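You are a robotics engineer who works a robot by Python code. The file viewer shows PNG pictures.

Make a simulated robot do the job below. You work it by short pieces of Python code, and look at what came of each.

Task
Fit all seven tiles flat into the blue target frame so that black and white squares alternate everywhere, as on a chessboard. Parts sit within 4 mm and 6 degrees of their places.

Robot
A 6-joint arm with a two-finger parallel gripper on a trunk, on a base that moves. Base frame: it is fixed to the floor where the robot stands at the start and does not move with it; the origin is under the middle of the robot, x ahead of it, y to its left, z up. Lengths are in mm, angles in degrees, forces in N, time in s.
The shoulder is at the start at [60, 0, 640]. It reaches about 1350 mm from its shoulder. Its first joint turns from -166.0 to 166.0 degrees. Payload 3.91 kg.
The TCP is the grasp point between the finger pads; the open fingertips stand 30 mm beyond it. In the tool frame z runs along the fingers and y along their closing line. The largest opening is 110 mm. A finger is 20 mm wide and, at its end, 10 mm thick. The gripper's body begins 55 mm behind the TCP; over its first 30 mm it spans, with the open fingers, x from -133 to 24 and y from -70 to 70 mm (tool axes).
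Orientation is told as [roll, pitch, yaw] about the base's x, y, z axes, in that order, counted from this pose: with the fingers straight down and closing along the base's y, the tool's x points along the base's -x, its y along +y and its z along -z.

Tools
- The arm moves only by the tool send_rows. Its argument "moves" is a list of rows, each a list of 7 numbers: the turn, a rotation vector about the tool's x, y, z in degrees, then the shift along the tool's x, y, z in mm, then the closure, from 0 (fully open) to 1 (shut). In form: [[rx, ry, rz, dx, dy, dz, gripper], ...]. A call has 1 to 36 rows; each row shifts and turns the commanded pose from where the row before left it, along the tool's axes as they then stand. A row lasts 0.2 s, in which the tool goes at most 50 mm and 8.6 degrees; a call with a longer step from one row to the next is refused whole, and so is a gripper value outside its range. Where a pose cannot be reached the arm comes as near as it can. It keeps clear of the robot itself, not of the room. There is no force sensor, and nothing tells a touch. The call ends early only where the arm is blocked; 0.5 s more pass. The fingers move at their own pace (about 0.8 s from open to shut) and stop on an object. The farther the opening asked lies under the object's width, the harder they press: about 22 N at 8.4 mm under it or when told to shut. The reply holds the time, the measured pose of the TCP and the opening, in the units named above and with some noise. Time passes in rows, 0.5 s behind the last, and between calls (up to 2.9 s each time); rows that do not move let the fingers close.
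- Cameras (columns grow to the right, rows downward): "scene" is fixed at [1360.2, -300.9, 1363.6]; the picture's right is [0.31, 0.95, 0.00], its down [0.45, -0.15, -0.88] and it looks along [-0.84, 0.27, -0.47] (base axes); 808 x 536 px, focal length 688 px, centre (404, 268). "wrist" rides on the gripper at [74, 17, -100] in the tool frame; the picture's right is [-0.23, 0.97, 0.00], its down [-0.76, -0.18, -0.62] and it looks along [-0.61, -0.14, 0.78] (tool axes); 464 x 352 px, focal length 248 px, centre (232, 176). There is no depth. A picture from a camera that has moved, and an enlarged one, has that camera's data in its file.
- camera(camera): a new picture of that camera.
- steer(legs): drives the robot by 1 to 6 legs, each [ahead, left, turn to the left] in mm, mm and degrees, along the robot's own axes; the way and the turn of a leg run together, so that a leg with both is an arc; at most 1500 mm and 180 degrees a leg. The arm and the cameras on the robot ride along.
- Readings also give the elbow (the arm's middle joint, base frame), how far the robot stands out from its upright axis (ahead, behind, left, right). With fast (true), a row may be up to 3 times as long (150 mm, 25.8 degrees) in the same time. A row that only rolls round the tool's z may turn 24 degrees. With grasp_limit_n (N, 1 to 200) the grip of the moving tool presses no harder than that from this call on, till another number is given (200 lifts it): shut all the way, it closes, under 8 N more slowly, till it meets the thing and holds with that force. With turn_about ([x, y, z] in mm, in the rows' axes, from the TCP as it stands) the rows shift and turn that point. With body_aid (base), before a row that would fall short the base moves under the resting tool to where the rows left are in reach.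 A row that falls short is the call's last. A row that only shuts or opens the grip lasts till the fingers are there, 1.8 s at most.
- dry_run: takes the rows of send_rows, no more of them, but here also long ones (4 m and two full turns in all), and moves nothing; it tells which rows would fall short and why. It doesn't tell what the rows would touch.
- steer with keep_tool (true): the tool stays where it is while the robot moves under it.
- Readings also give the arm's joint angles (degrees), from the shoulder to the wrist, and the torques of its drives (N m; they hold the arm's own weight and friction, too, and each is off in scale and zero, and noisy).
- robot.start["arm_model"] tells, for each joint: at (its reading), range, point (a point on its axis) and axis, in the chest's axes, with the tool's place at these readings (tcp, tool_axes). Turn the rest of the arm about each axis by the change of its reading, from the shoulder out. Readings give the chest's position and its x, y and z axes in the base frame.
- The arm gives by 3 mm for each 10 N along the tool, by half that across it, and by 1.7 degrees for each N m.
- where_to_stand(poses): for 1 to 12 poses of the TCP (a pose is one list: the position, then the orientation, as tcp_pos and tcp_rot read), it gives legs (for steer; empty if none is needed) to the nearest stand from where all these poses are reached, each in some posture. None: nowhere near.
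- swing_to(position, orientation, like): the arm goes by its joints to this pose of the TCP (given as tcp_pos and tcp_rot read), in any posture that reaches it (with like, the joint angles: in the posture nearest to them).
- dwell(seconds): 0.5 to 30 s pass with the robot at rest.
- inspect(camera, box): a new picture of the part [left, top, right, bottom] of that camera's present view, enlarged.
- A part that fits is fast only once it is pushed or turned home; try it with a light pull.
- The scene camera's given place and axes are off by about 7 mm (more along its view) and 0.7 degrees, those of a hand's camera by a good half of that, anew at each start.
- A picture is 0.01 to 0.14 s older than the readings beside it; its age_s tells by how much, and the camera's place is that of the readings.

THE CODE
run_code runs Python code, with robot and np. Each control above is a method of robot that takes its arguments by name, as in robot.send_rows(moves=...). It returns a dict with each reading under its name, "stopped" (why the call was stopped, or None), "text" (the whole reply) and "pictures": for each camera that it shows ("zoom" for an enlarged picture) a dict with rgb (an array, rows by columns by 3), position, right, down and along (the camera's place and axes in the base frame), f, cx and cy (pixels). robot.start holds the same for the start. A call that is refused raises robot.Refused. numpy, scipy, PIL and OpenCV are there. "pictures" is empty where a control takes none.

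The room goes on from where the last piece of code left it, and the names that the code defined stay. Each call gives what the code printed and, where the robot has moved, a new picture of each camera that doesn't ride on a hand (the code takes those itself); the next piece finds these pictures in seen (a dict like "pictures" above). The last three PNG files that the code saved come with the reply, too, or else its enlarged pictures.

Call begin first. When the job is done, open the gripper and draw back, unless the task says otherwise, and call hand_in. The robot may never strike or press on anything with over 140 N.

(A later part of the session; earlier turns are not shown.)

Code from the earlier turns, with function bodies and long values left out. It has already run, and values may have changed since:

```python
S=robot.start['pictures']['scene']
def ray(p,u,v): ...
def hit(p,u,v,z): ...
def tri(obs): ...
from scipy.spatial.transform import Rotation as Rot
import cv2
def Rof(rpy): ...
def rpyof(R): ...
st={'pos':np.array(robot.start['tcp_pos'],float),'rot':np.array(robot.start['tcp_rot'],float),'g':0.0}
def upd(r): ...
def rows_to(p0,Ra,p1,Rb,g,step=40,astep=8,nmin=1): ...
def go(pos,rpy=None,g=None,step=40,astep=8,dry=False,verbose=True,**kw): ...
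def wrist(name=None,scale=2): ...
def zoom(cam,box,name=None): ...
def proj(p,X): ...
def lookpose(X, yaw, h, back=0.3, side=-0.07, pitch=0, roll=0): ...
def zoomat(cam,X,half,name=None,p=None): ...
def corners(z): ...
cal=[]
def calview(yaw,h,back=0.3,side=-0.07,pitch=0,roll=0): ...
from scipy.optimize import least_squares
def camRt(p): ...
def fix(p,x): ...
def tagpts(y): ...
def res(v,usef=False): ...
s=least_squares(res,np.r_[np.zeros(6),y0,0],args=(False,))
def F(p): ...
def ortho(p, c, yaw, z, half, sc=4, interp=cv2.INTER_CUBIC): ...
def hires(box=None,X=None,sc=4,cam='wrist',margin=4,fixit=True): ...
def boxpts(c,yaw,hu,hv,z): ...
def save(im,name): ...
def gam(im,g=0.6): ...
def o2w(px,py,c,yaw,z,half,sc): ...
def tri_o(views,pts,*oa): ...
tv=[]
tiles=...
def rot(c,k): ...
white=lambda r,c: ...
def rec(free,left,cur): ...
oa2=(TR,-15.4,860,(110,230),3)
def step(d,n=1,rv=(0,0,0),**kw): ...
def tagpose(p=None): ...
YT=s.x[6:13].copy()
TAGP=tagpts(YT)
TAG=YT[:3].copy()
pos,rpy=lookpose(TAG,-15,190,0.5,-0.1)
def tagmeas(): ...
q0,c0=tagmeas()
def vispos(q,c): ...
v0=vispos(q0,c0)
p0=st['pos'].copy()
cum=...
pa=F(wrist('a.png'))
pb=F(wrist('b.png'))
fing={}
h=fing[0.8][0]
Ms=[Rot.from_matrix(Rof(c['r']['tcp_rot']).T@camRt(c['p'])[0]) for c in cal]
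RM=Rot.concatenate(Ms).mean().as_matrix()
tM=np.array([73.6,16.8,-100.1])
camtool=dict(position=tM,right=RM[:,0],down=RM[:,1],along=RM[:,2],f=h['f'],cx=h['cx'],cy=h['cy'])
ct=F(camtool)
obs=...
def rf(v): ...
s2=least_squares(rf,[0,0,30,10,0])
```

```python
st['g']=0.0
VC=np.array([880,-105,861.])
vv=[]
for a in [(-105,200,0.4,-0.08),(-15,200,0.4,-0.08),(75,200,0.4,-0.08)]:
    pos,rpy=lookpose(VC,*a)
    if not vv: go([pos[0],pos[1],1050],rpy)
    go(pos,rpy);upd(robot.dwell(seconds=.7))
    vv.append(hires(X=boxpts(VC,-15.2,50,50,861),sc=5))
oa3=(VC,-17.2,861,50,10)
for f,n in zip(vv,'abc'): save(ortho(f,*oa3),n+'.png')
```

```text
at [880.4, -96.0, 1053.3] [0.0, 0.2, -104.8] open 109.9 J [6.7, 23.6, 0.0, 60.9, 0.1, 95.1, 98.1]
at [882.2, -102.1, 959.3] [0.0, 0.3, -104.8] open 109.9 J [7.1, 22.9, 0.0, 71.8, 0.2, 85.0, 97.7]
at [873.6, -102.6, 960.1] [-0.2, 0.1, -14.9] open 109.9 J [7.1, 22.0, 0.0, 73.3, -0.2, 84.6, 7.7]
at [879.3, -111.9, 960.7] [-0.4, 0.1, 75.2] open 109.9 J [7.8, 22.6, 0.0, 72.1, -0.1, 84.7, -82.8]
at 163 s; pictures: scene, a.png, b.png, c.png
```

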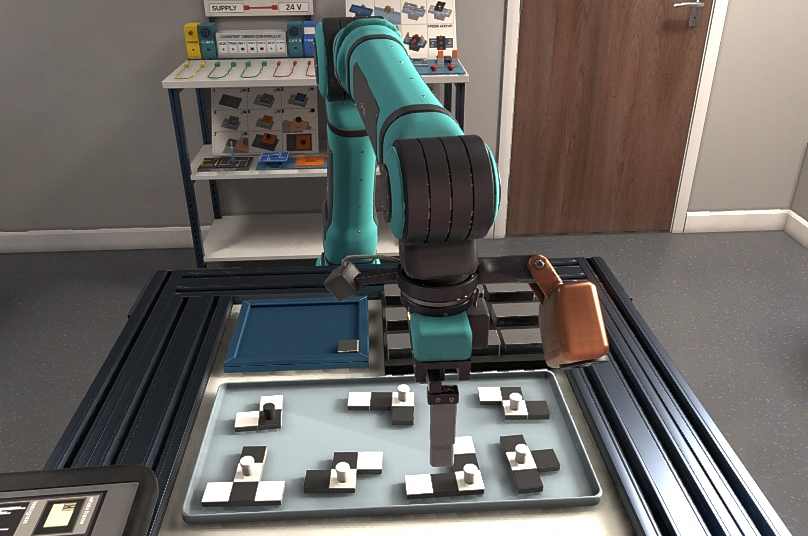

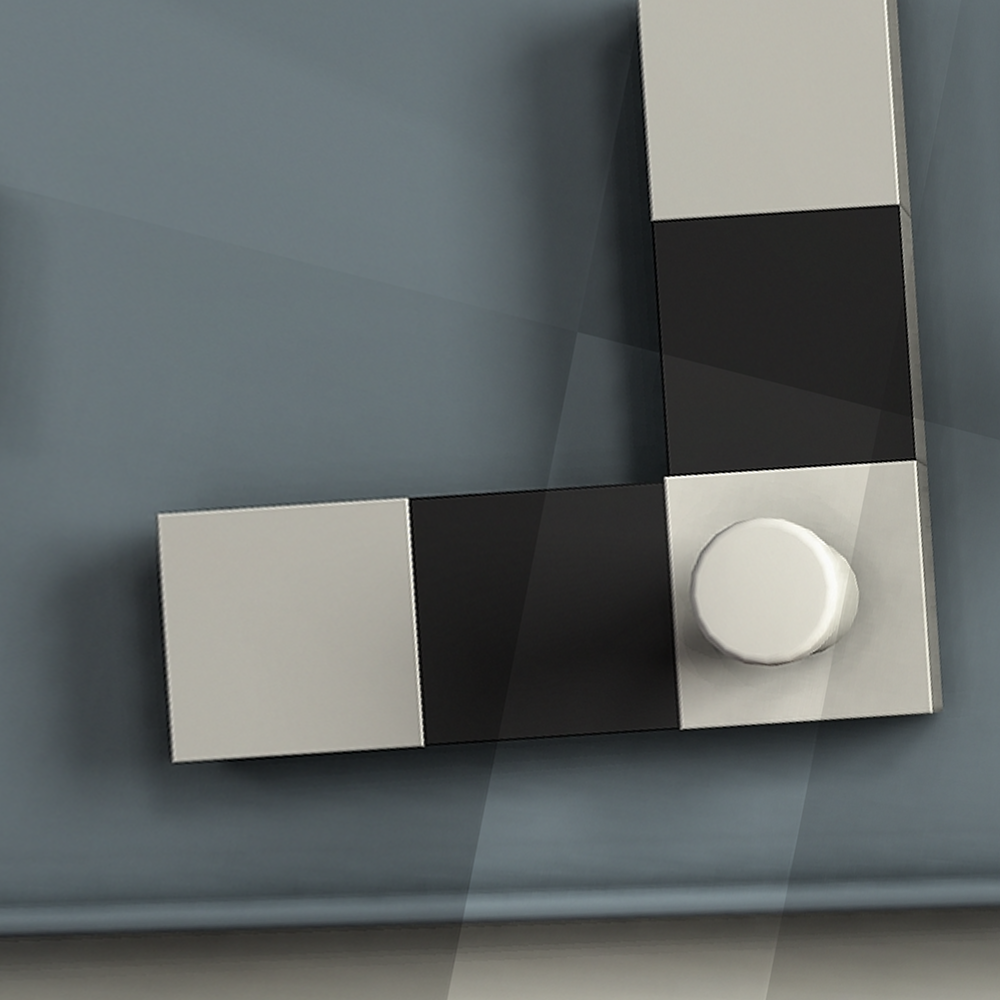

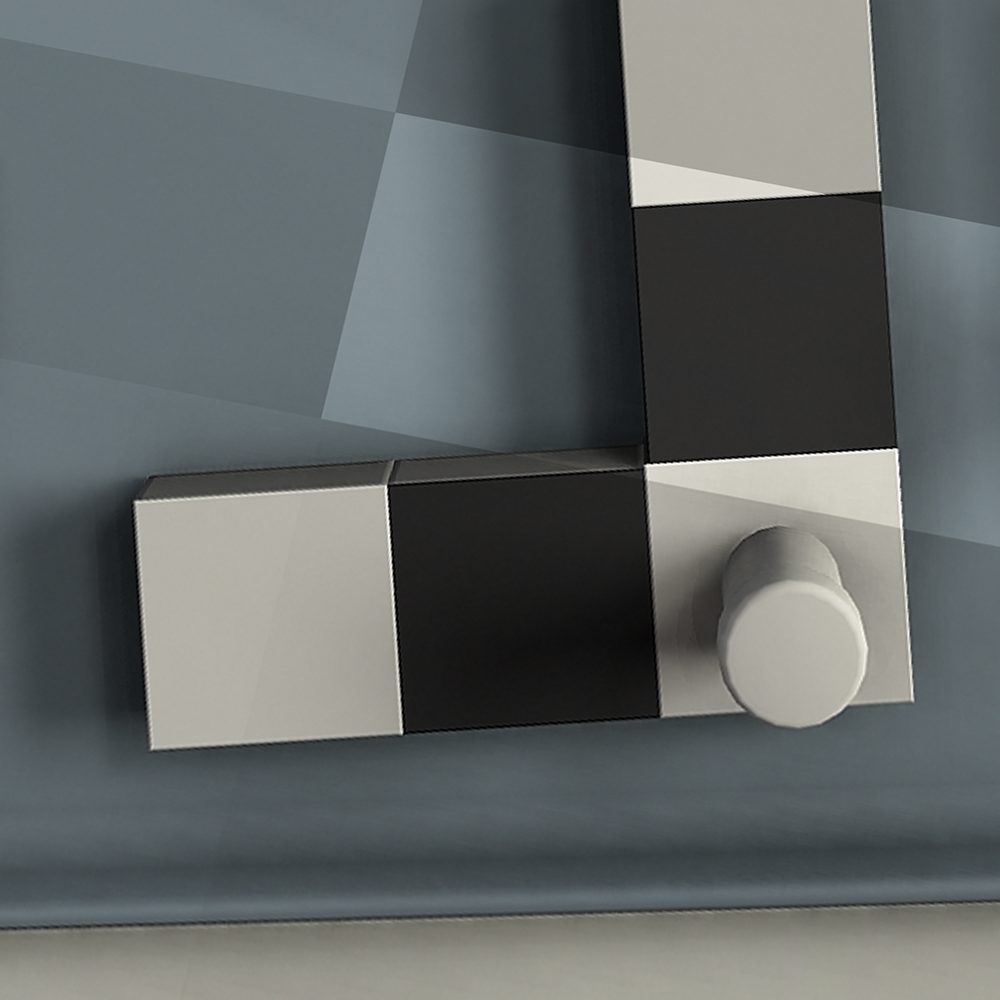

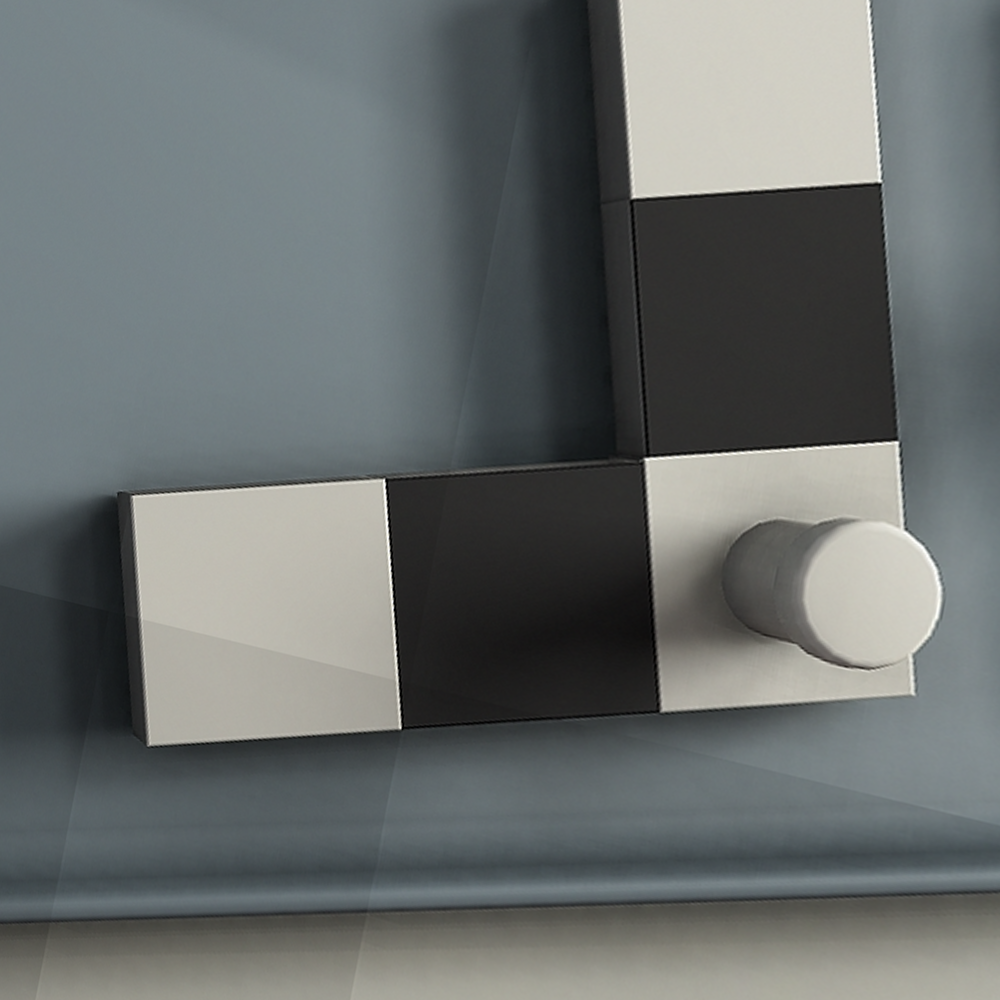

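```python
def hires(box=None,X=None,sc=4,cam='wrist',margin=4,fixit=True):
    p=robot.camera(camera=cam)['pictures'][cam];H,W=p['rgb'].shape[:2]
    if X is not None:
        uv=proj(F(p) if cam=='wrist' else p,np.array(X));box=[*(uv.min(0)-margin),*(uv.max(0)+margin)]
    box=[max(0,int(box[0])),max(0,int(box[1])),min(W,int(box[2])+1),min(H,int(box[3])+1)]
    base=cv2.resize(p['rgb'],(W*sc,H*sc),interpolation=cv2.INTER_CUBIC);big=base.copy()
    bw,bh=int(W/sc),int(H/sc)
    nx=max(1,int(np.ceil((box[2]-box[0]-2)/(bw-2))));ny=max(1,int(np.ceil((box[3]-box[1]-2)/(bh-2))))
    f=p['f']*sc;cx=p['cx']*sc;cy=p['cy']*sc
    ls=np.linspace(box[0],box[2]-bw,nx) if nx>1 else [(box[0]+box[2]-bw)/2]
    ts=np.linspace(box[1],box[3]-bh,ny) if ny>1 else [(box[1]+box[3]-bh)/2]
    for l in ls:
        for t in ts:
            l_=int(np.clip(round(l),0,W-bw));t_=int(np.clip(round(t),0,H-bh))
            z=zoom(cam,[l_,t_,l_+bw,t_+bh]);k=f/z['f']
            M=np.array([[k,0,cx-k*z['cx']+.5*k-.5],[0,k,cy-k*z['cy']+.5*k-.5]])
            w=cv2.warpAffine(z['rgb'],M,(W*sc,H*sc),flags=cv2.INTER_CUBIC)
            m=np.zeros((H,W),np.uint8);m[2:-2,2:-2]=255
            m=cv2.warpAffine(m,M,(W*sc,H*sc),flags=cv2.INTER_NEAREST)>0
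            gain=np.median((base[m].mean(1)+1.)/(w[m].mean(1)+1.))
            big[m]=np.clip(w[m]*gain,0,255).astype(np.uint8)
    q=dict(p);q.update(rgb=big,f=f,cx=cx,cy=cy,box=[b*sc for b in box],tcp=st['pos'].copy(),tcprot=st['rot'].copy())
    q['raw']={k:q[k] for k in('position','right','down','along','f','cx','cy')}
    return F(q) if cam=='wrist' and fixit else q
FR=np.array([565,-187.4,864.3])
go([850,-120,1000],verbose=False)
fv2=[]
for a in [(75,215,0.52,-0.08),(30,215,0.52,-0.08),(-15,215,0.52,-0.08),(-105,215,0.52,-0.08)]:
    pos,rpy=lookpose(FR,*a)
    go(pos,rpy);upd(robot.dwell(seconds=.7))
    fv2.append(hires(X=boxpts(FR,-15.4,82,95,864),sc=5))
for f,n in zip([fv2[0],fv2[2],fv2[3]],'abc'): save(gam(ortho(f,FR,-15.5,864.3,(82,95),8)),n+'.png')
```

```text
at [555.1, -222.7, 981.5] [-0.1, -0.3, 74.9] open 109.9 J [24.3, -5.1, 0.0, 104.7, 0.2, 80.2, -99.3]
at [532.3, -208.2, 978.0] [0.1, 0.2, 30.1] open 109.9 J [23.8, -7.7, 0.0, 107.7, -0.1, 80.0, -53.9]
at [527.6, -178.6, 979.0] [-0.1, 0.1, -14.8] open 109.9 J [20.8, -9.1, 0.0, 108.9, 0.1, 80.2, -6.0]
at [575.6, -150.1, 978.7] [0.0, -0.1, -105.4] open 109.9 J [16.2, -5.7, 0.0, 105.7, -0.1, 79.9, 89.2]
at 175 s; pictures: scene, a.png, b.png, c.png
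```

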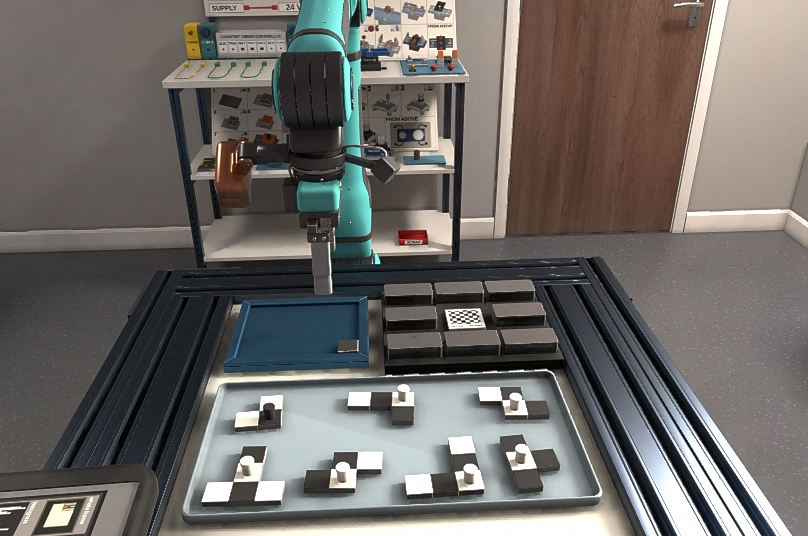

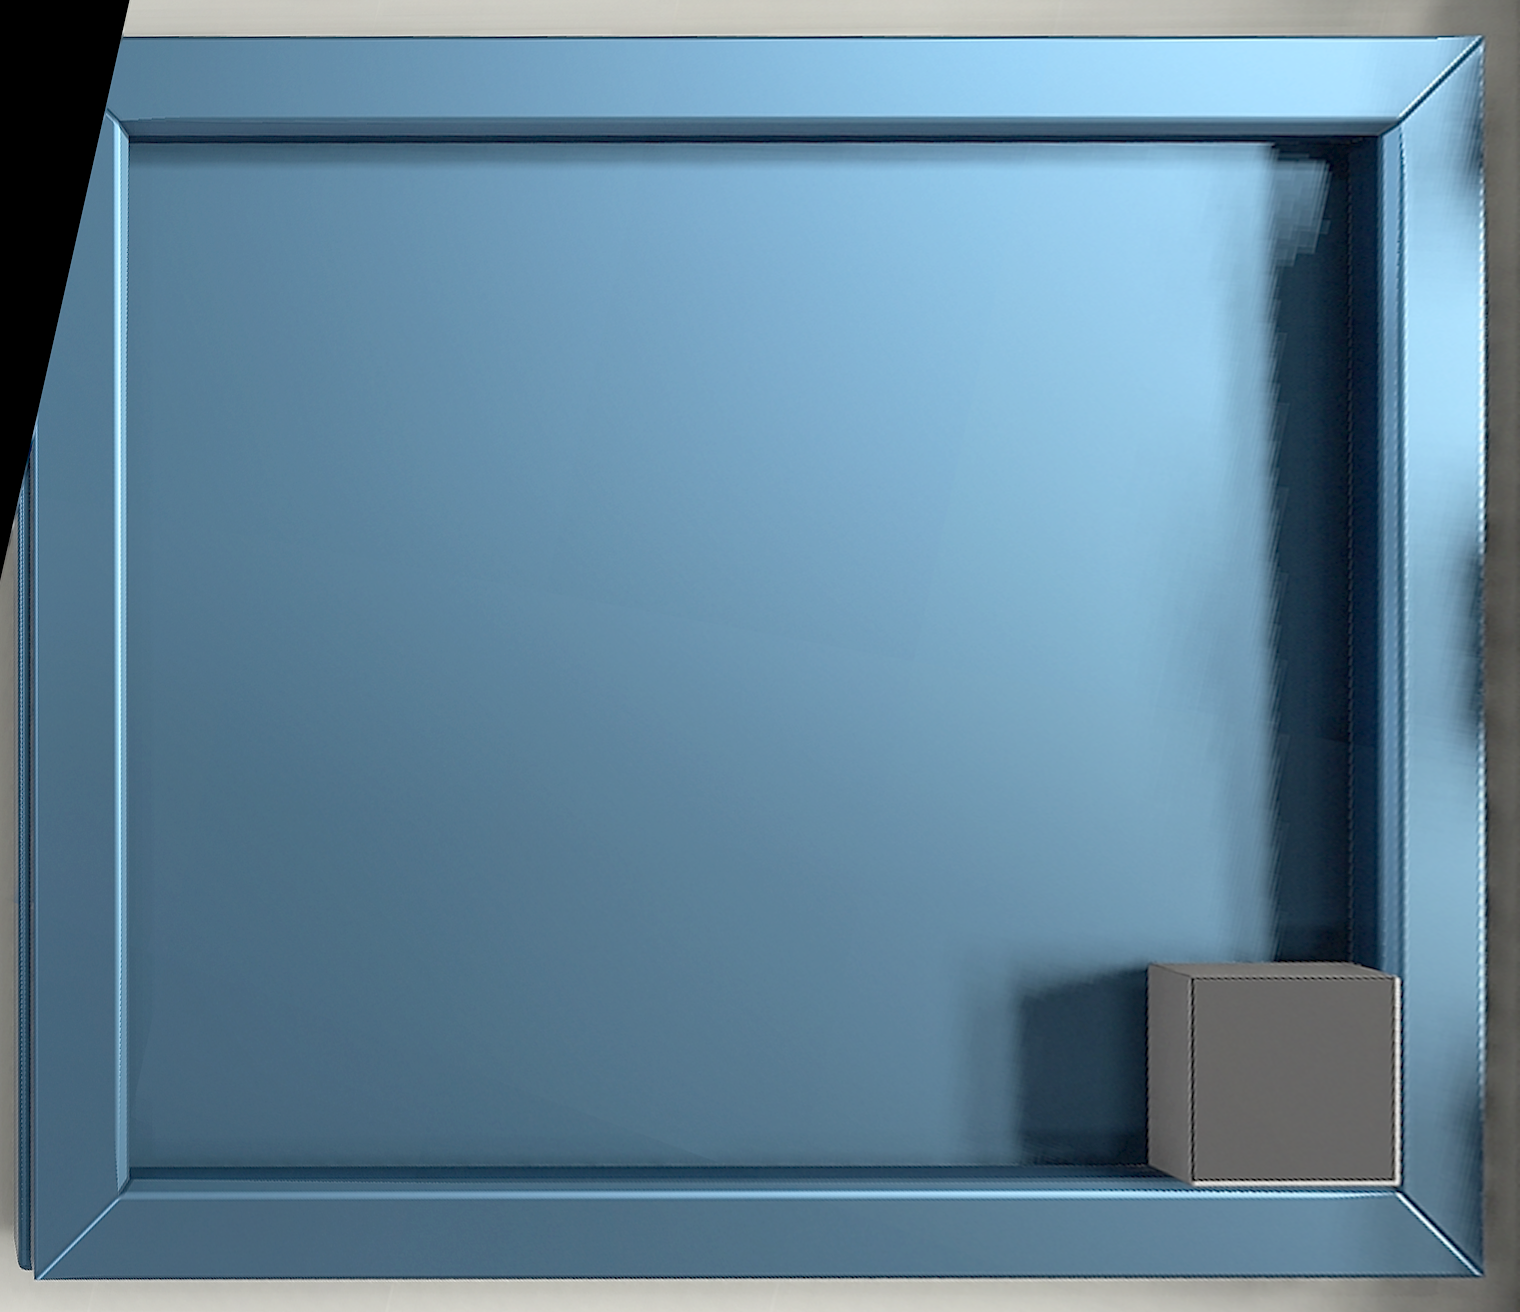

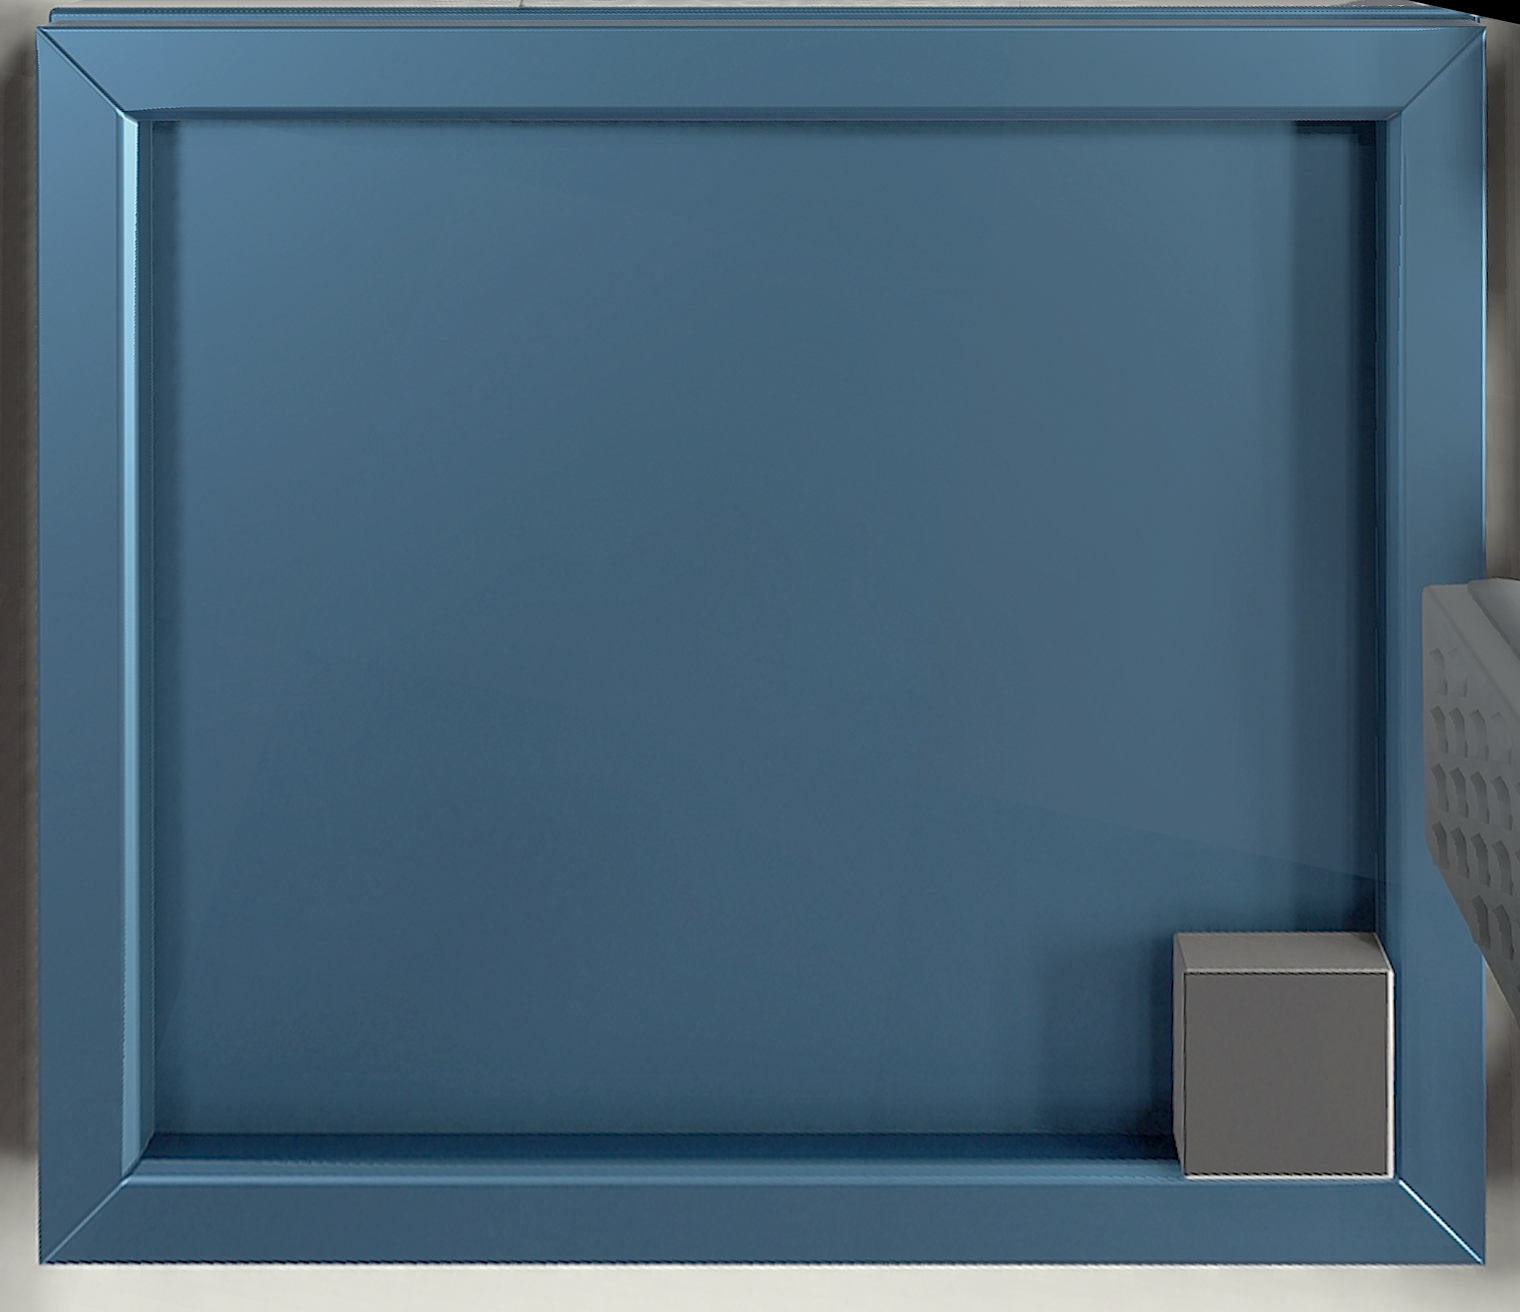

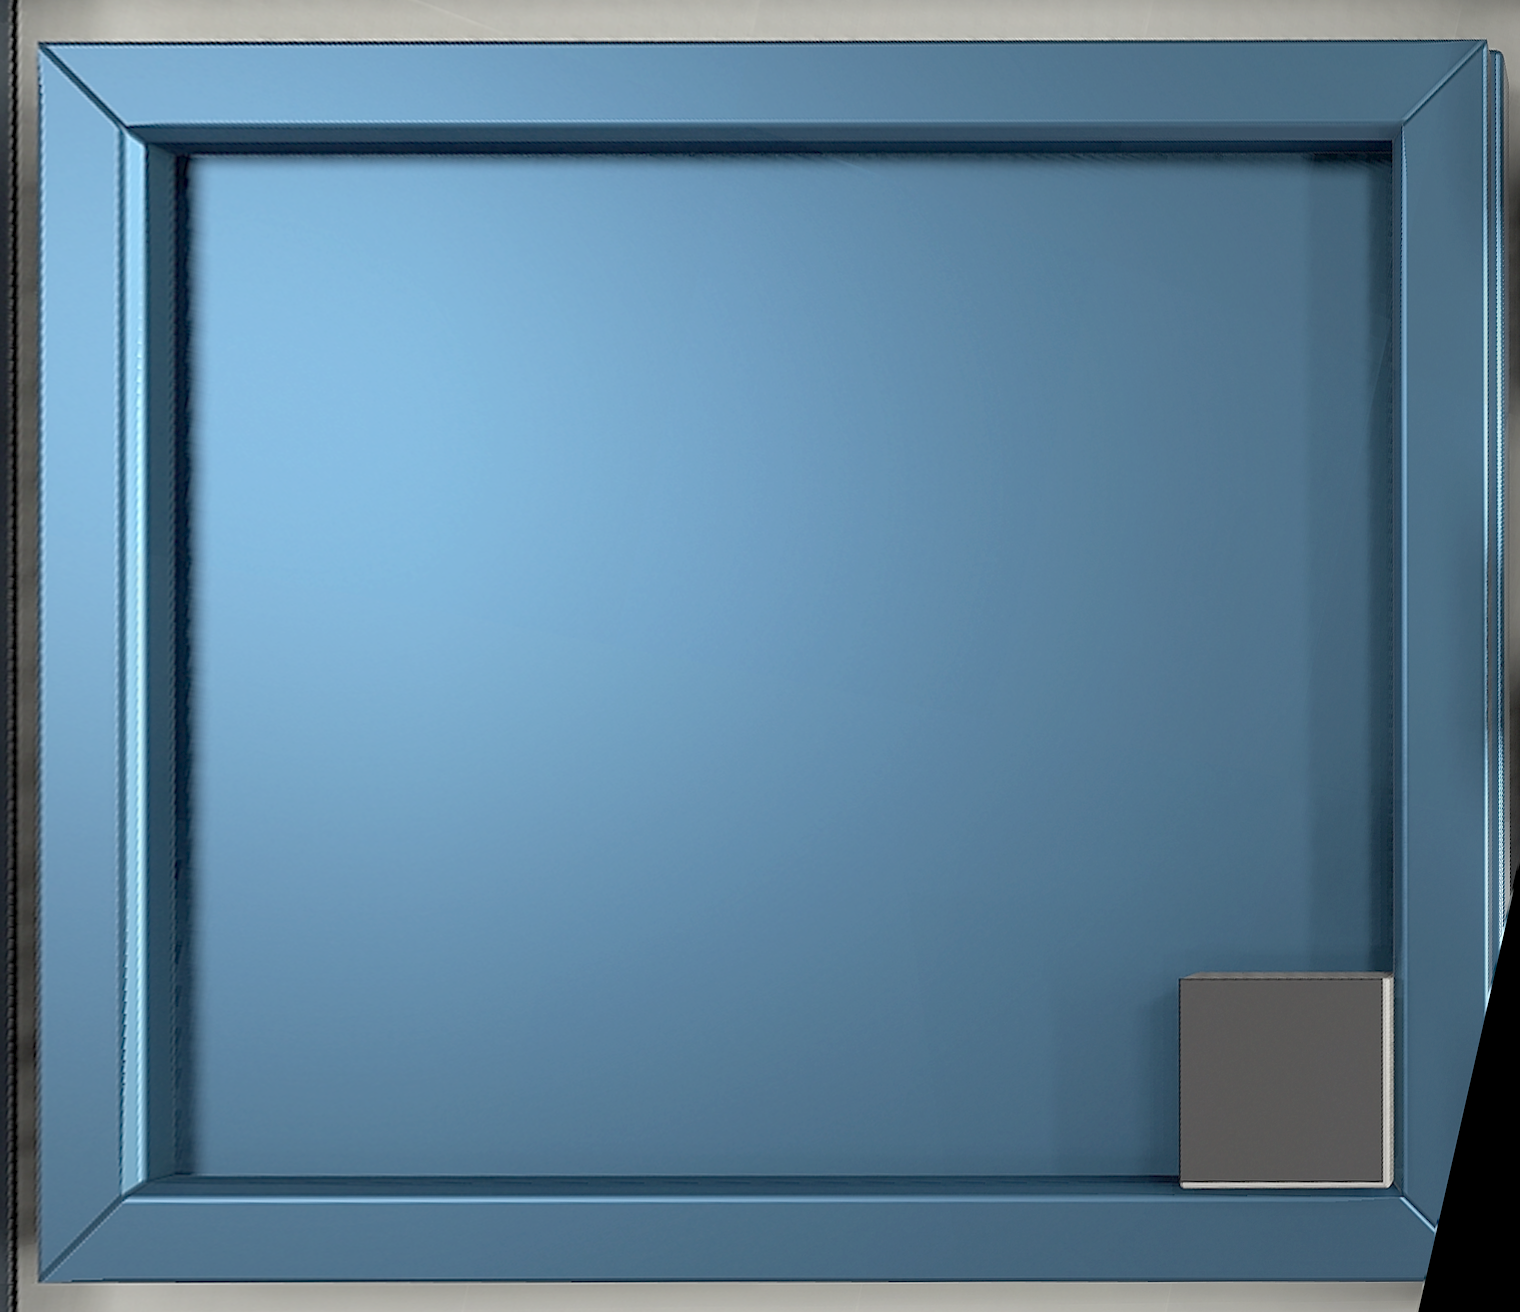

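```python
src=r'''
from scipy.ndimage import map_coordinates, gaussian_filter1d
GEO=dict(P=26.,s=0.4,T=8.,Hu=77.5,Hv=90.5,KH=16.,tip=25.4)
def Tm(x):
    T=np.eye(4);T[:3,:3]=Rot.from_euler('xyz',x[3:6],degrees=True).as_matrix();T[:3,3]=x[:3];return T
def xof(T): return np.r_[T[:3,3],Rot.from_matrix(T[:3,:3]).as_euler('xyz',degrees=True)]
def app(T,X): return X@T[:3,:3].T+T[:3,3]
def camT(p):
    R,t=camRt(p);T=np.eye(4);T[:3,:3]=R;T[:3,3]=t;return T
def withT(p,T):
    q=dict(p);q.update(position=T[:3,3].copy(),right=T[:3,0].copy(),down=T[:3,1].copy(),along=T[:3,2].copy());return q
TC=camT(ct)            # camera in tool
def toolT(p): return camT(p)@np.linalg.inv(TC)
def tile_samples(name,P=None,s=None,whiteonly=False):
    P=P or GEO['P'];s=GEO['s'] if s is None else s
    w,cs=tiles[name];X=[];N=[];pol=[]
    for c in cs:
        wh=((c[0]+c[1])%2==0)==bool(w)
        for n in[(1,0),(-1,0),(0,1),(0,-1)]:
            inner=(c[0]+n[0],c[1]+n[1]) in cs
            if not wh and (inner or whiteonly): continue
            d=P/2-(0 if inner else s)
            for a in np.linspace(-.42,.42,11):
                X.append([c[0]*P+n[0]*d-n[1]*a*P,c[1]*P+n[1]*d+n[0]*a*P,0]);N.append([n[0],n[1],0]);pol.append(-1 if wh else 1)
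    return np.array(X,float),np.array(N,float),np.array(pol)
def frame_samples(Hu=None,Hv=None):
    Hu=Hu or GEO['Hu'];Hv=Hv or GEO['Hv'];X=[];N=[]
    for sg in(-1,1):
        for a in np.linspace(-.97,.97,60): X.append([sg*Hu,a*Hv,0]);N.append([sg,0,0])
        for a in np.linspace(-.97,.97,52): X.append([a*Hu,sg*Hv,0]);N.append([0,sg,0])
    return np.array(X,float),np.array(N,float),np.zeros(len(X),int)
def in_tile(name,T,X,body=True,m=0.7):
    L=app(np.linalg.inv(T),X);P=GEO['P']
    o=(np.hypot(L[...,0],L[...,1])<7+m)&(L[...,2]>0)&(L[...,2]<GEO['KH']+1+m)
    if body:
        for c in tiles[name][1]:
            o|=(abs(L[...,0]-c[0]*P)<P/2+m)&(abs(L[...,1]-c[1]*P)<P/2+m)&(L[...,2]<m)&(L[...,2]>-GEO['T']-m)
    return o
def visible(p,X,knobs=(),bodies=(),opening=None):
    o=np.array(p['position']);d=o-X;d/=np.linalg.norm(d,axis=1)[:,None]
    ts=np.r_[np.arange(0.5,40,1.),np.arange(40,230,3.)]
    Q=X[:,None]+d[:,None]*ts[None,:,None];occ=np.zeros(len(X),bool)
    for n,T in knobs: occ|=in_tile(n,T,Q,False).any(1)
    for n,T in bodies: occ|=in_tile(n,T,Q,True).any(1)
    if opening is not None:
        L=app(np.linalg.inv(toolT(p)),Q);y=abs(L[...,1])-opening/2
        occ|=((abs(L[...,0])<12)&(y>-1)&(y<np.where(L[...,2]>12,13,20))&(L[...,2]<GEO['tip']+1.5)).any(1)
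    uv=proj(p,X);k=p['f']/248.4;u,v=(uv/k).T;b=np.array(p['box'])/k
    return ~occ&(v<243-0.148*u)&(u>max(b[0]-2,2))&(u<min(b[2]+2,462))&(v>max(b[1]-2,2))&(v<b[3]+2)
def prep(p):
    if 'im' not in p:
        im=p['rgb'].astype(np.float32)
        p['im']=np.sqrt(im.mean(2)+4); p['bl']=(im[...,2]-im[...,0])/(im[...,2]+im[...,0]+12)
    return p
def measure(p,X,N,pol,win):
    """returns image points, image normals, px per mm, weight"""
    prep(p);uv=proj(p,X);t=proj(p,X+np.cross([0,0,1.],N)*.5)-uv;t/=np.linalg.norm(t,axis=1)[:,None]
    n=np.stack([t[:,1],-t[:,0]],1);k=((proj(p,X+N*.5)-uv)*n).sum(1)*2;n*=np.sign(k)[:,None];k=abs(k)
    W=int(np.ceil(win*k.max()))+5;a=np.arange(-W,W+.1,.5);b=np.arange(-4,4.1,1.)
    Q=uv[:,None,None]+a[None,:,None,None]*n[:,None,None]+b[None,None,:,None]*t[:,None,None]-.5
    g=gaussian_filter1d(map_coordinates(p['im'],[Q[...,1],Q[...,0]],order=1,mode='nearest').mean(2),2.,axis=1,order=1)*2
    gb=-gaussian_filter1d(map_coordinates(p['bl'],[Q[...,1],Q[...,0]],order=1,mode='nearest').mean(2),2.,axis=1,order=1)*2
    sc=np.where(pol[:,None]==0,np.maximum(gb,0)*12,g*pol[:,None])
    wt=np.exp(-.5*(a[None]/k[:,None]/(win*.8))**2)*(abs(a[None])<=win*k[:,None]+.5)
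    pk=np.zeros_like(sc,bool);pk[:,1:-1]=(sc[:,1:-1]>=sc[:,:-2])&(sc[:,1:-1]>=sc[:,2:])
    i=np.clip(np.argmax(sc*wt*pk,1),1,len(a)-2);r=np.arange(len(X))
    y0,y1,y2=sc[r,i-1],sc[r,i],sc[r,i+1];off=np.clip(.5*(y0-y2)/(y0-2*y1+y2-1e-9),-1,1)*.5
    ok=pk[r,i]&(wt[r,i]>0)
    return uv+n*(a[i]+off)[:,None],n,k,np.clip((y1-.08)/.5,0,1)*ok
def eres(p,X,m): return ((proj(p,X)-m[0])*m[1]).sum(1)/m[2]*m[3]
def soft(r,c=0.15): return np.sign(r)*c*np.sqrt(np.log1p((r/c)**2))
def sub(m,i): return tuple(a[i] for a in m)
def fit_tile(p,name,T0,sig=(5,5,1,.2,.2,5),wins=(4,2,1,.6),opening=None,knobs=(),bodies=(),whiteonly=False,coarse=0):
    X,N,pol=tile_samples(name,whiteonly=whiteonly);x=np.zeros(6);sig=np.array(sig,float)
    if coarse:
        prep(p);best=(-1e9,x)
        Xi=X-N*1.2;Xo=X+N*1.2;vis=visible(p,app(T0,X),[(name,T0),*knobs],bodies,opening)
        for a in np.arange(-6,6.1,1.5):
          for du in np.arange(-coarse,coarse+.1,1.):
            for dv in np.arange(-coarse,coarse+.1,1.):
                xx=np.array([du,dv,0,0,0,a]);T=T0@Tm(xx);f=lambda Y:map_coordinates(p['im'],proj(p,app(T,Y[vis])).T[::-1]-.5,order=1,mode='nearest')
                s_=((f(Xo)-f(Xi))*pol[vis]).sum()
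                if s_>best[0]: best=(s_,xx)
        x=best[1].astype(float)
    for win in wins:
        T=T0@Tm(x);vis=visible(p,app(T,X),[(name,T),*knobs],bodies,opening)
        m=measure(p,app(T,X[vis]),N[vis]@T[:3,:3].T,pol[vis],win)
        s=least_squares(lambda x:np.r_[soft(eres(p,app(T0@Tm(x),X[vis]),m),max(.12,win/5))/.25,x/sig],x);x=s.x
    T=T0@Tm(x);r=eres(p,app(T,X[vis]),m);good=m[3]>.3
    info=dict(n=int(good.sum()),med=round(float(np.median(abs(r[good]))),3),inl=round(float((abs(r[good])<.2).mean()),2),sd=np.sqrt(np.diag(np.linalg.inv(s.jac.T@s.jac))).round(2))
    return T,info
def fit_cam(p,placed={},wins=(3,1.5,.8,.5),opening=None,bodies=(),sig=(1.2,1.2,1.2,.12,.12,.2),T0=None):
    """refine the camera's pose on the frame's outer edges and the placed tiles"""
    X,N,pol=frame_samples();X=app(TF,X);N=N@TF[:3,:3].T
    for n,T in placed.items():
        a,b,c=tile_samples(n,whiteonly=True);X=np.r_[X,app(T,a)];N=np.r_[N,b@T[:3,:3].T];pol=np.r_[pol,c]
    Tc=camT(p);piv=np.eye(4);piv[:3,3]=Tc[:3,3];x=np.zeros(6);sig=np.array(sig,float)
    mk=lambda x:withT(p,piv@Tm(x)@np.linalg.inv(piv)@Tc)
    prep(p)
    for win in wins:
        q=mk(x);vis=visible(q,X,list(placed.items()),bodies,opening)
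        vis&=(pol!=0)|(((q['position']-X)*N).sum(1)<-3)     # only the frame edges whose outer face is hidden
        m=measure(q,X[vis],N[vis],pol[vis],win)
        s=least_squares(lambda x:np.r_[soft(eres(mk(x),X[vis],m),max(.12,win/5))/.25,x/sig],x);x=s.x
    q=mk(x);r=eres(q,X[vis],m);good=m[3]>.3
    info=dict(x=x.round(2),n=int(good.sum()),med=round(float(np.median(abs(r[good]))),3),inl=round(float((abs(r[good])<.2).mean()),2),sd=np.sqrt(np.diag(np.linalg.inv(s.jac.T@s.jac))).round(2))
    return q,info
def overlay(p,items,name,frame=False,crop=True,maxw=1400,g=0.7):
    im=gam(p['rgb'],g).copy()
    L=[(app(T,tile_samples(n)[0]),col) for n,T,col in items]
    if frame: L.append((app(TF,frame_samples()[0]),(255,255,0)))
    for X,col in L:
        for u,v in proj(p,X):
            if abs(u)<1e4 and abs(v)<1e4: cv2.circle(im,(int((u-.5)*8),int((v-.5)*8)),12,col,-1,cv2.LINE_AA,3)
    if crop: b=p['box'];im=im[b[1]:b[3],b[0]:b[2]]
    if im.shape[1]>maxw: im=cv2.resize(im,None,fx=maxw/im.shape[1],fy=maxw/im.shape[1],interpolation=cv2.INTER_AREA)
    if name: save(im,name)
    return im
'''
open('lib.py','w').write(src);exec(src)
TF=Tm([565,-187.4,864.3,0,0,-15.5])
for f in fv2:
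    q,info=fit_cam(f,opening=110);print(info)
overlay(q,[],'a.png',frame=True)
k=o2w(780,580,*oa3);T0=Tm([*k,0,0,-13.5])
for f in vv:
    T,info=fit_tile(f,'V5',T0,sig=(5,5,5,2,2,5),opening=110,coarse=3);print(xof(T).round(2),info)
overlay(f,[('V5',T,(255,0,0))],'b.png')
```

```text
{'x': array([-0.32, -0.15, -0.5 ,  0.02, -0.01, -0.06]), 'n': 166, 'med': 0.025, 'inl': 0.87, 'sd': array([0.34, 0.35, 0.14, 0.07, 0.08, 0.03])}
{'x': array([ 2.23,  0.12, -1.33, -0.02, -0.07, -0.  ]), 'n': 119, 'med': 0.017, 'inl': 0.93, 'sd': array([0.43, 0.37, 0.27, 0.07, 0.1 , 0.05])}
{'x': array([ 0.58, -0.31, -0.61, -0.08, -0.2 , -0.02]), 'n': 143, 'med': 0.02, 'inl': 1.0, 'sd': array([0.38, 0.27, 0.15, 0.05, 0.07, 0.04])}
{'x': array([-0.47,  0.06, -0.26, -0.04,  0.04, -0.07]), 'n': 169, 'med': 0.019, 'inl': 1.0, 'sd': array([0.24, 0.34, 0.14, 0.06, 0.05, 0.03])}
[ 8.9791e+02 -7.9640e+01  8.5867e+02  2.8000e-01 -2.3000e-01 -1.3470e+01] {'n': 175, 'med': 0.014, 'inl': 1.0, 'sd': array([0.05, 0.07, 0.34, 0.26, 0.32, 0.07])}
[ 8.9707e+02 -8.0720e+01  8.5952e+02  1.9000e-01  1.0000e-02 -1.3520e+01] {'n': 170, 'med': 0.014, 'inl': 0.99, 'sd': array([0.09, 0.03, 0.24, 0.24, 0.32, 0.06])}
[ 8.9599e+02 -8.0110e+01  8.6028e+02 -1.1000e-01  1.9000e-01 -1.3410e+01] {'n': 169, 'med': 0.022, 'inl': 0.98, 'sd': array([0.04, 0.12, 0.24, 0.28, 0.21, 0.08])}
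at 175 s; pictures: a.png, b.png
```

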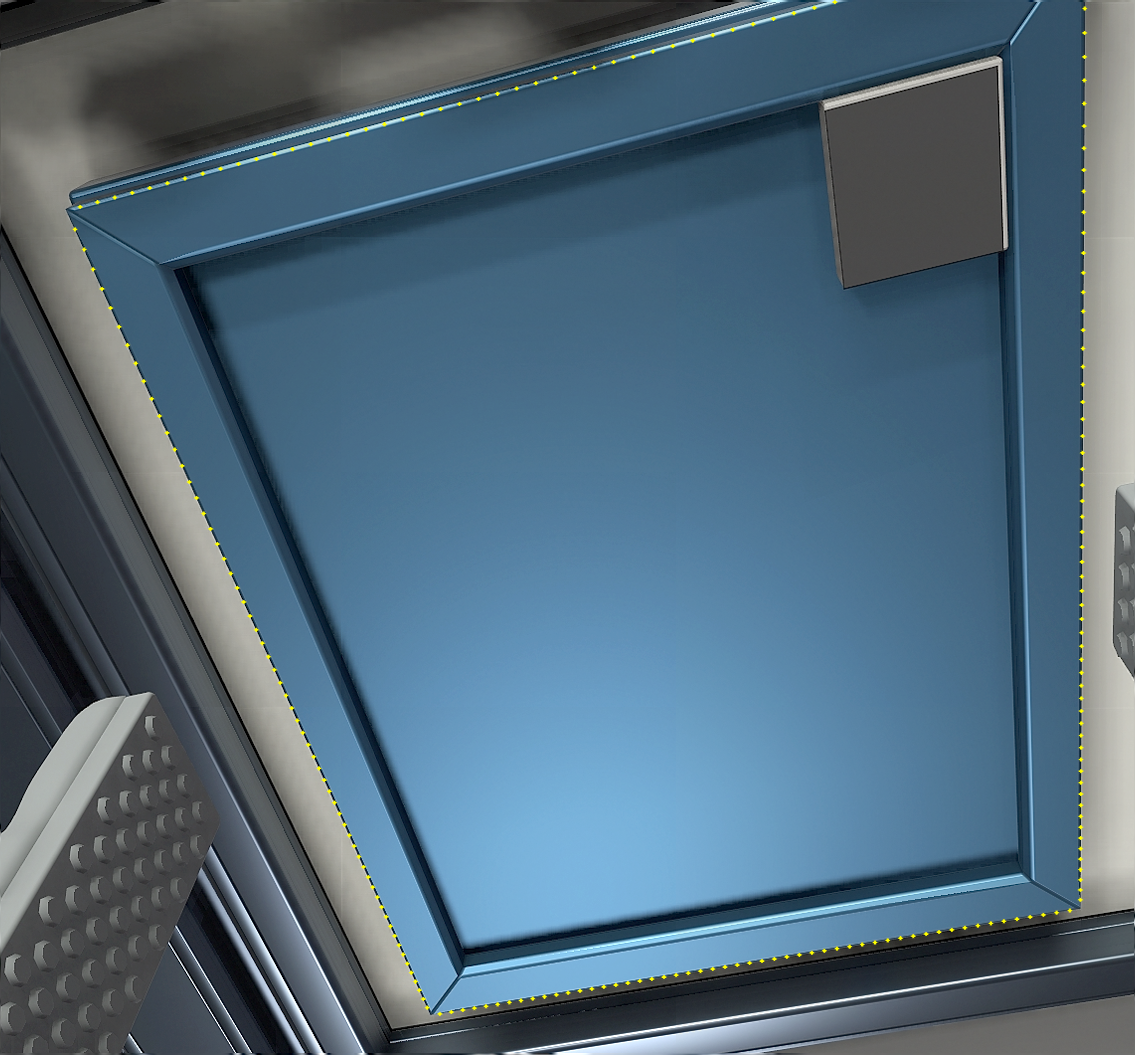

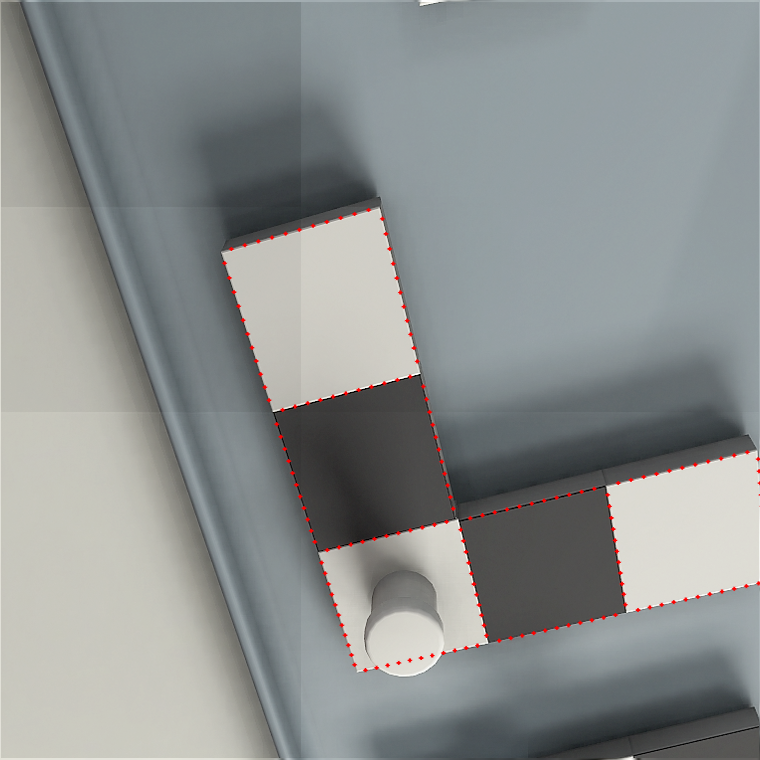

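```python
np.set_printoptions(suppress=True,linewidth=160)
TF=Tm([564.7,-187.4,864.9,0,0,-15.47])
fq=[fit_cam(f,opening=110)[0] for f in fv2]
oa4=(FR,-15.5,864.3,(82,95),8)
raw=[fv2[0],fv2[2],fv2[3]];ref=[fq[0],fq[2],fq[3]]
def tri_ref(pts):
    obs=[(r_,*proj(f,o2w(*q,*oa4))[0]) for f,r_,q in zip(raw,ref,pts) if q is not None]
    x,e=tri(obs);return app(np.linalg.inv(TF),x).round(2),np.round(e,2)
for k,v in {'sq top TL':[(1193,978),(1185,972),(1179,978)],'sq top BL':[(1193,1180),(1185,1173),(1180,1181)],'sq top TR':[(1395,978),(1387,972),(1382,978)],'sq floor TL':[(1149,964),(1175,933),(1195,973)],
 'floor BL':[None,(153,1134),(177,1175)],'chamfer bottom BL':[(130,1178),(139,1160),(147,1180)],'top inner BL':[(118,1197),(123,1182),(122,1197)]}.items(): print(k,*tri_ref(v))
# tile bottom corner and knob in the V5 views
Ts=[fit_tile(f,'V5',T0,sig=(5,5,5,.1,.1,5),opening=110,coarse=3)[0] for f in vv]
def tri_tile(pts):
    obs=[(withT(f,np.linalg.inv(T)@camT(f)),*proj(f,o2w(*q,*oa3))[0]) for f,T,q in zip(vv,Ts,pts) if q is not None]
    x,e=tri(obs);return x.round(2),np.round(e,2)
print('bottom corner',tri_tile([None,(150,478),(118,492)]),'knob top',tri_tile([(762,591),(793,660),(874,595)]))
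px={'L3':(279,189),'L4':(733,119),'Z4':(1116,191),'T5':(243,444),'S4':(534,489),'V5':(912,519),'T4':(1083,443)}
yw={'L3':3,'L4':-3.5,'Z4':-2.5,'T5':-2,'S4':-3,'V5':2,'T4':3}
TT={}
for n in px:
    f=tv[0] if n in('L3','T5','S4') else tv[1]
    k=o2w(*px[n],*oa2);TT[n],info=fit_tile(f,n,Tm([k[0],k[1],860,0,0,-15.4+yw[n]]),sig=(5,5,1,.1,.1,5),opening=110,coarse=2);print(n,xof(TT[n]).round(2),info)
```

```text
sq top TL [39.61 52.52  1.65] [0.12 0.15 0.2 ]
sq top BL [64.73 52.58  1.5 ] [0.07 0.14 0.14]
sq top TR [39.66 77.63  1.54] [0.11 0.17 0.23]
sq floor TL [39.77 52.55 -6.03] [0.15 0.21 0.18]
floor BL [ 65.55 -78.38  -5.93] [0.28 0.28]
chamfer bottom BL [ 65.45 -78.63  -1.76] [0.19 0.34 0.39]
top inner BL [ 67.22 -80.27  -0.29] [0.26 0.32 0.33]
bottom corner (array([-12.53, -64.58,  -6.59]), array([0.07, 0.07])) knob top (array([-0.03, -0.03, 16.44]), array([0.1 , 0.13, 0.06]))
L3 [ 733.34 -255.01  859.14    0.02    0.    -11.51] {'n': 110, 'med': 0.024, 'inl': 1.0, 'sd': array([0.07, 0.11, 0.38, 0.1 , 0.1 , 0.1 ])}
L4 [ 751.   -102.35  859.47    0.01   -0.01  -19.54] {'n': 121, 'med': 0.029, 'inl': 0.99, 'sd': array([0.08, 0.14, 0.37, 0.1 , 0.1 , 0.08])}
Z4 [808.23  13.85 859.25   0.    -0.01 -18.5 ] {'n': 143, 'med': 0.017, 'inl': 1.0, 'sd': array([0.06, 0.04, 0.3 , 0.1 , 0.1 , 0.07])}
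T5 [ 812.9  -289.25  859.12    0.02    0.05  -17.39] {'n': 167, 'med': 0.048, 'inl': 1.0, 'sd': array([0.16, 0.08, 0.31, 0.09, 0.09, 0.07])}
S4 [ 853.07 -199.49  859.55   -0.      0.02  -18.42] {'n': 124, 'med': 0.021, 'inl': 0.99, 'sd': array([0.18, 0.06, 0.37, 0.1 , 0.1 , 0.08])}
V5 [896.3  -80.41 858.97   0.06   0.03 -13.49] {'n': 157, 'med': 0.033, 'inl': 1.0, 'sd': array([0.16, 0.08, 0.3 , 0.09, 0.09, 0.05])}
T4 [887.28 -18.72 859.12   0.01   0.01 -11.49] {'n': 120, 'med': 0.024, 'inl': 1.0, 'sd': array([0.18, 0.04, 0.37, 0.1 , 0.09, 0.08])}
at 175 s; pictures: none, as the robot has not moved
```

```python
src2=r'''
GEO.update(T=7.5,KH=16.5)
def poseT(pos,rpy):
    T=np.eye(4);T[:3,:3]=Rof(rpy);T[:3,3]=pos;return T
def showT(T): return np.r_[T[:3,3],rpyof(T[:3,:3])].round(2)
def blend(Tm_,k=.5,kr=None):
    C=st['C'];kr=k if kr is None else kr
    C[:3,3]+=k*(Tm_[:3,3]-C[:3,3])
    C[:3,:3]=Rot.from_rotvec(kr*Rot.from_matrix(Tm_[:3,:3]@C[:3,:3].T).as_rotvec()).as_matrix()@C[:3,:3]
def mv(Ts,g=None,step=35,astep=8,nmin=1,settle=0.6,**kw):
    if g is not None: st['g']=g
    if not isinstance(Ts,list): Ts=[Ts]
    rows=[];C=st['C']
    for T in Ts:
        rows+=rows_to(C[:3,3],C[:3,:3],T[:3,3],T[:3,:3],st['g'],step,astep,nmin);C=T
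    while rows:
        r=upd(robot.send_rows(moves=rows[:36],**kw));rows=rows[36:]
        if r['stopped']:
            st['C']=poseT(st['pos'],st['rot']);raise RuntimeError('stopped: '+r['text'])
    st['C']=C.copy()
    if settle: r=upd(robot.dwell(seconds=settle))
    e=st['pos']-C[:3,3]
    if np.linalg.norm(e)>6: print('WARN far from aim',e.round(1))
    return r
def grip(opening,**kw):
    st['g']=float(np.clip(1-opening/110,0,1))
    upd(robot.send_rows(moves=[[0,0,0,0,0,0,st['g']]],**kw));r=upd(robot.dwell(seconds=.7));return r['opening']
def shifted(T,d):
    T=T.copy();T[:3,3]+=d;return T
def travel(T,z=975):
    """up, across (turning through yaw 0, never through 180), down"""
    C=st['C'];y0=rpyof(C[:3,:3])[2];y1=rpyof(T[:3,:3])[2];z=max(z,T[2,3])
    if y0>160: y0-=360
    if y1>160: y1-=360
    if C[2,3]<z-1: mv(shifted(C,[0,0,z-C[2,3]]),step=15,settle=0)
    a=st['C'][:3,3].copy();b=np.r_[T[:2,3],z]
    mv([poseT(a+(b-a)*f,[0,0,y0+(y1-y0)*f]) for f in(1/3,2/3,1)],step=30,astep=7)
    blend(poseT(st['pos'],st['rot']),.5)
    mv(T,step=15)
def tile_pts(n,T,m=16):
    return app(T,np.array([[c[0]*26+i*m,c[1]*26+j*m,0] for c in tiles[n][1] for i in(-1,1) for j in(-1,1)]))
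def op(): return st['r']['opening']
def look_tray(n,name=None,coarse=3):
    p=hires(X=tile_pts(n,TT[n],18),sc=4)
    T,info=fit_tile(p,n,TT[n],sig=(5,5,3,.15,.15,5),opening=op(),coarse=coarse,wins=(2,1,.6))
    Tt=toolT(p);rel=np.linalg.inv(Tt)@T
    # the tile stands still: express the tool's pose against it
    print(n,'seen at',xof(T).round(2),'knob base in tool',rel[:3,3].round(2),info)
    if name: overlay(p,[(n,T,(255,0,0))],name)
    return p,T,TT[n]@np.linalg.inv(rel)
def over(n,psi,h):
    x=xof(TT[n]);return poseT([x[0],x[1],x[2]+h],[0,0,x[5]+psi])
'''
open('lib2.py','w').write(src2);exec(src2)
for n in TT: x=xof(TT[n]);TT[n]=Tm([x[0],x[1],859.3,0,0,x[5]])
upd(robot.dwell(seconds=.5));st['C']=poseT(st['pos'],st['rot'])
print(grip(34))
travel(over('V5',60,75));print(st['r']['text'])
p,T,Tt=look_tray('V5','a.png');print(showT(Tt),showT(st['C']))
```

```text
33.8
t: 185.3
tcp_pos: [896.9, -78.7, 932.6]
tcp_rot: [0.0, -0.3, 46.6]
opening: 33.8
joint angles: [5.5, 24.2, 0.0, 72.5, 0.3, 82.9, -52.2]
joint torques: [-0.72, -45.38, -2.23, -22.25, 0.3, -0.27, 0.0]
elbow: [344.5, -25.7, 1160.1]
robot x, y, heading: [-2.7, -1.3, -0.1]
stands out: [1047.0, 304.0, 305.0, 305.0]
chest position: [63.8, 0.5, 639.7]
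chest axes: [[1.0, 0.0, -0.005], [0.0, 1.0, 0.0004], [0.005, -0.0004, 1.0]]
V5 seen at [895.26 -80.79 859.73  -0.03   0.02 -13.57] knob base in tool [ 1.22  0.14 74.16] {'n': 168, 'med': 0.011, 'inl': 1.0, 'sd': array([0.04, 0.05, 0.14, 0.14, 0.13, 0.06])}
[897.13 -79.86 933.47   0.07  -0.2   46.65] [896.3  -80.41 934.3    0.     0.    46.51]
at 185 s; pictures: scene, a.png
```

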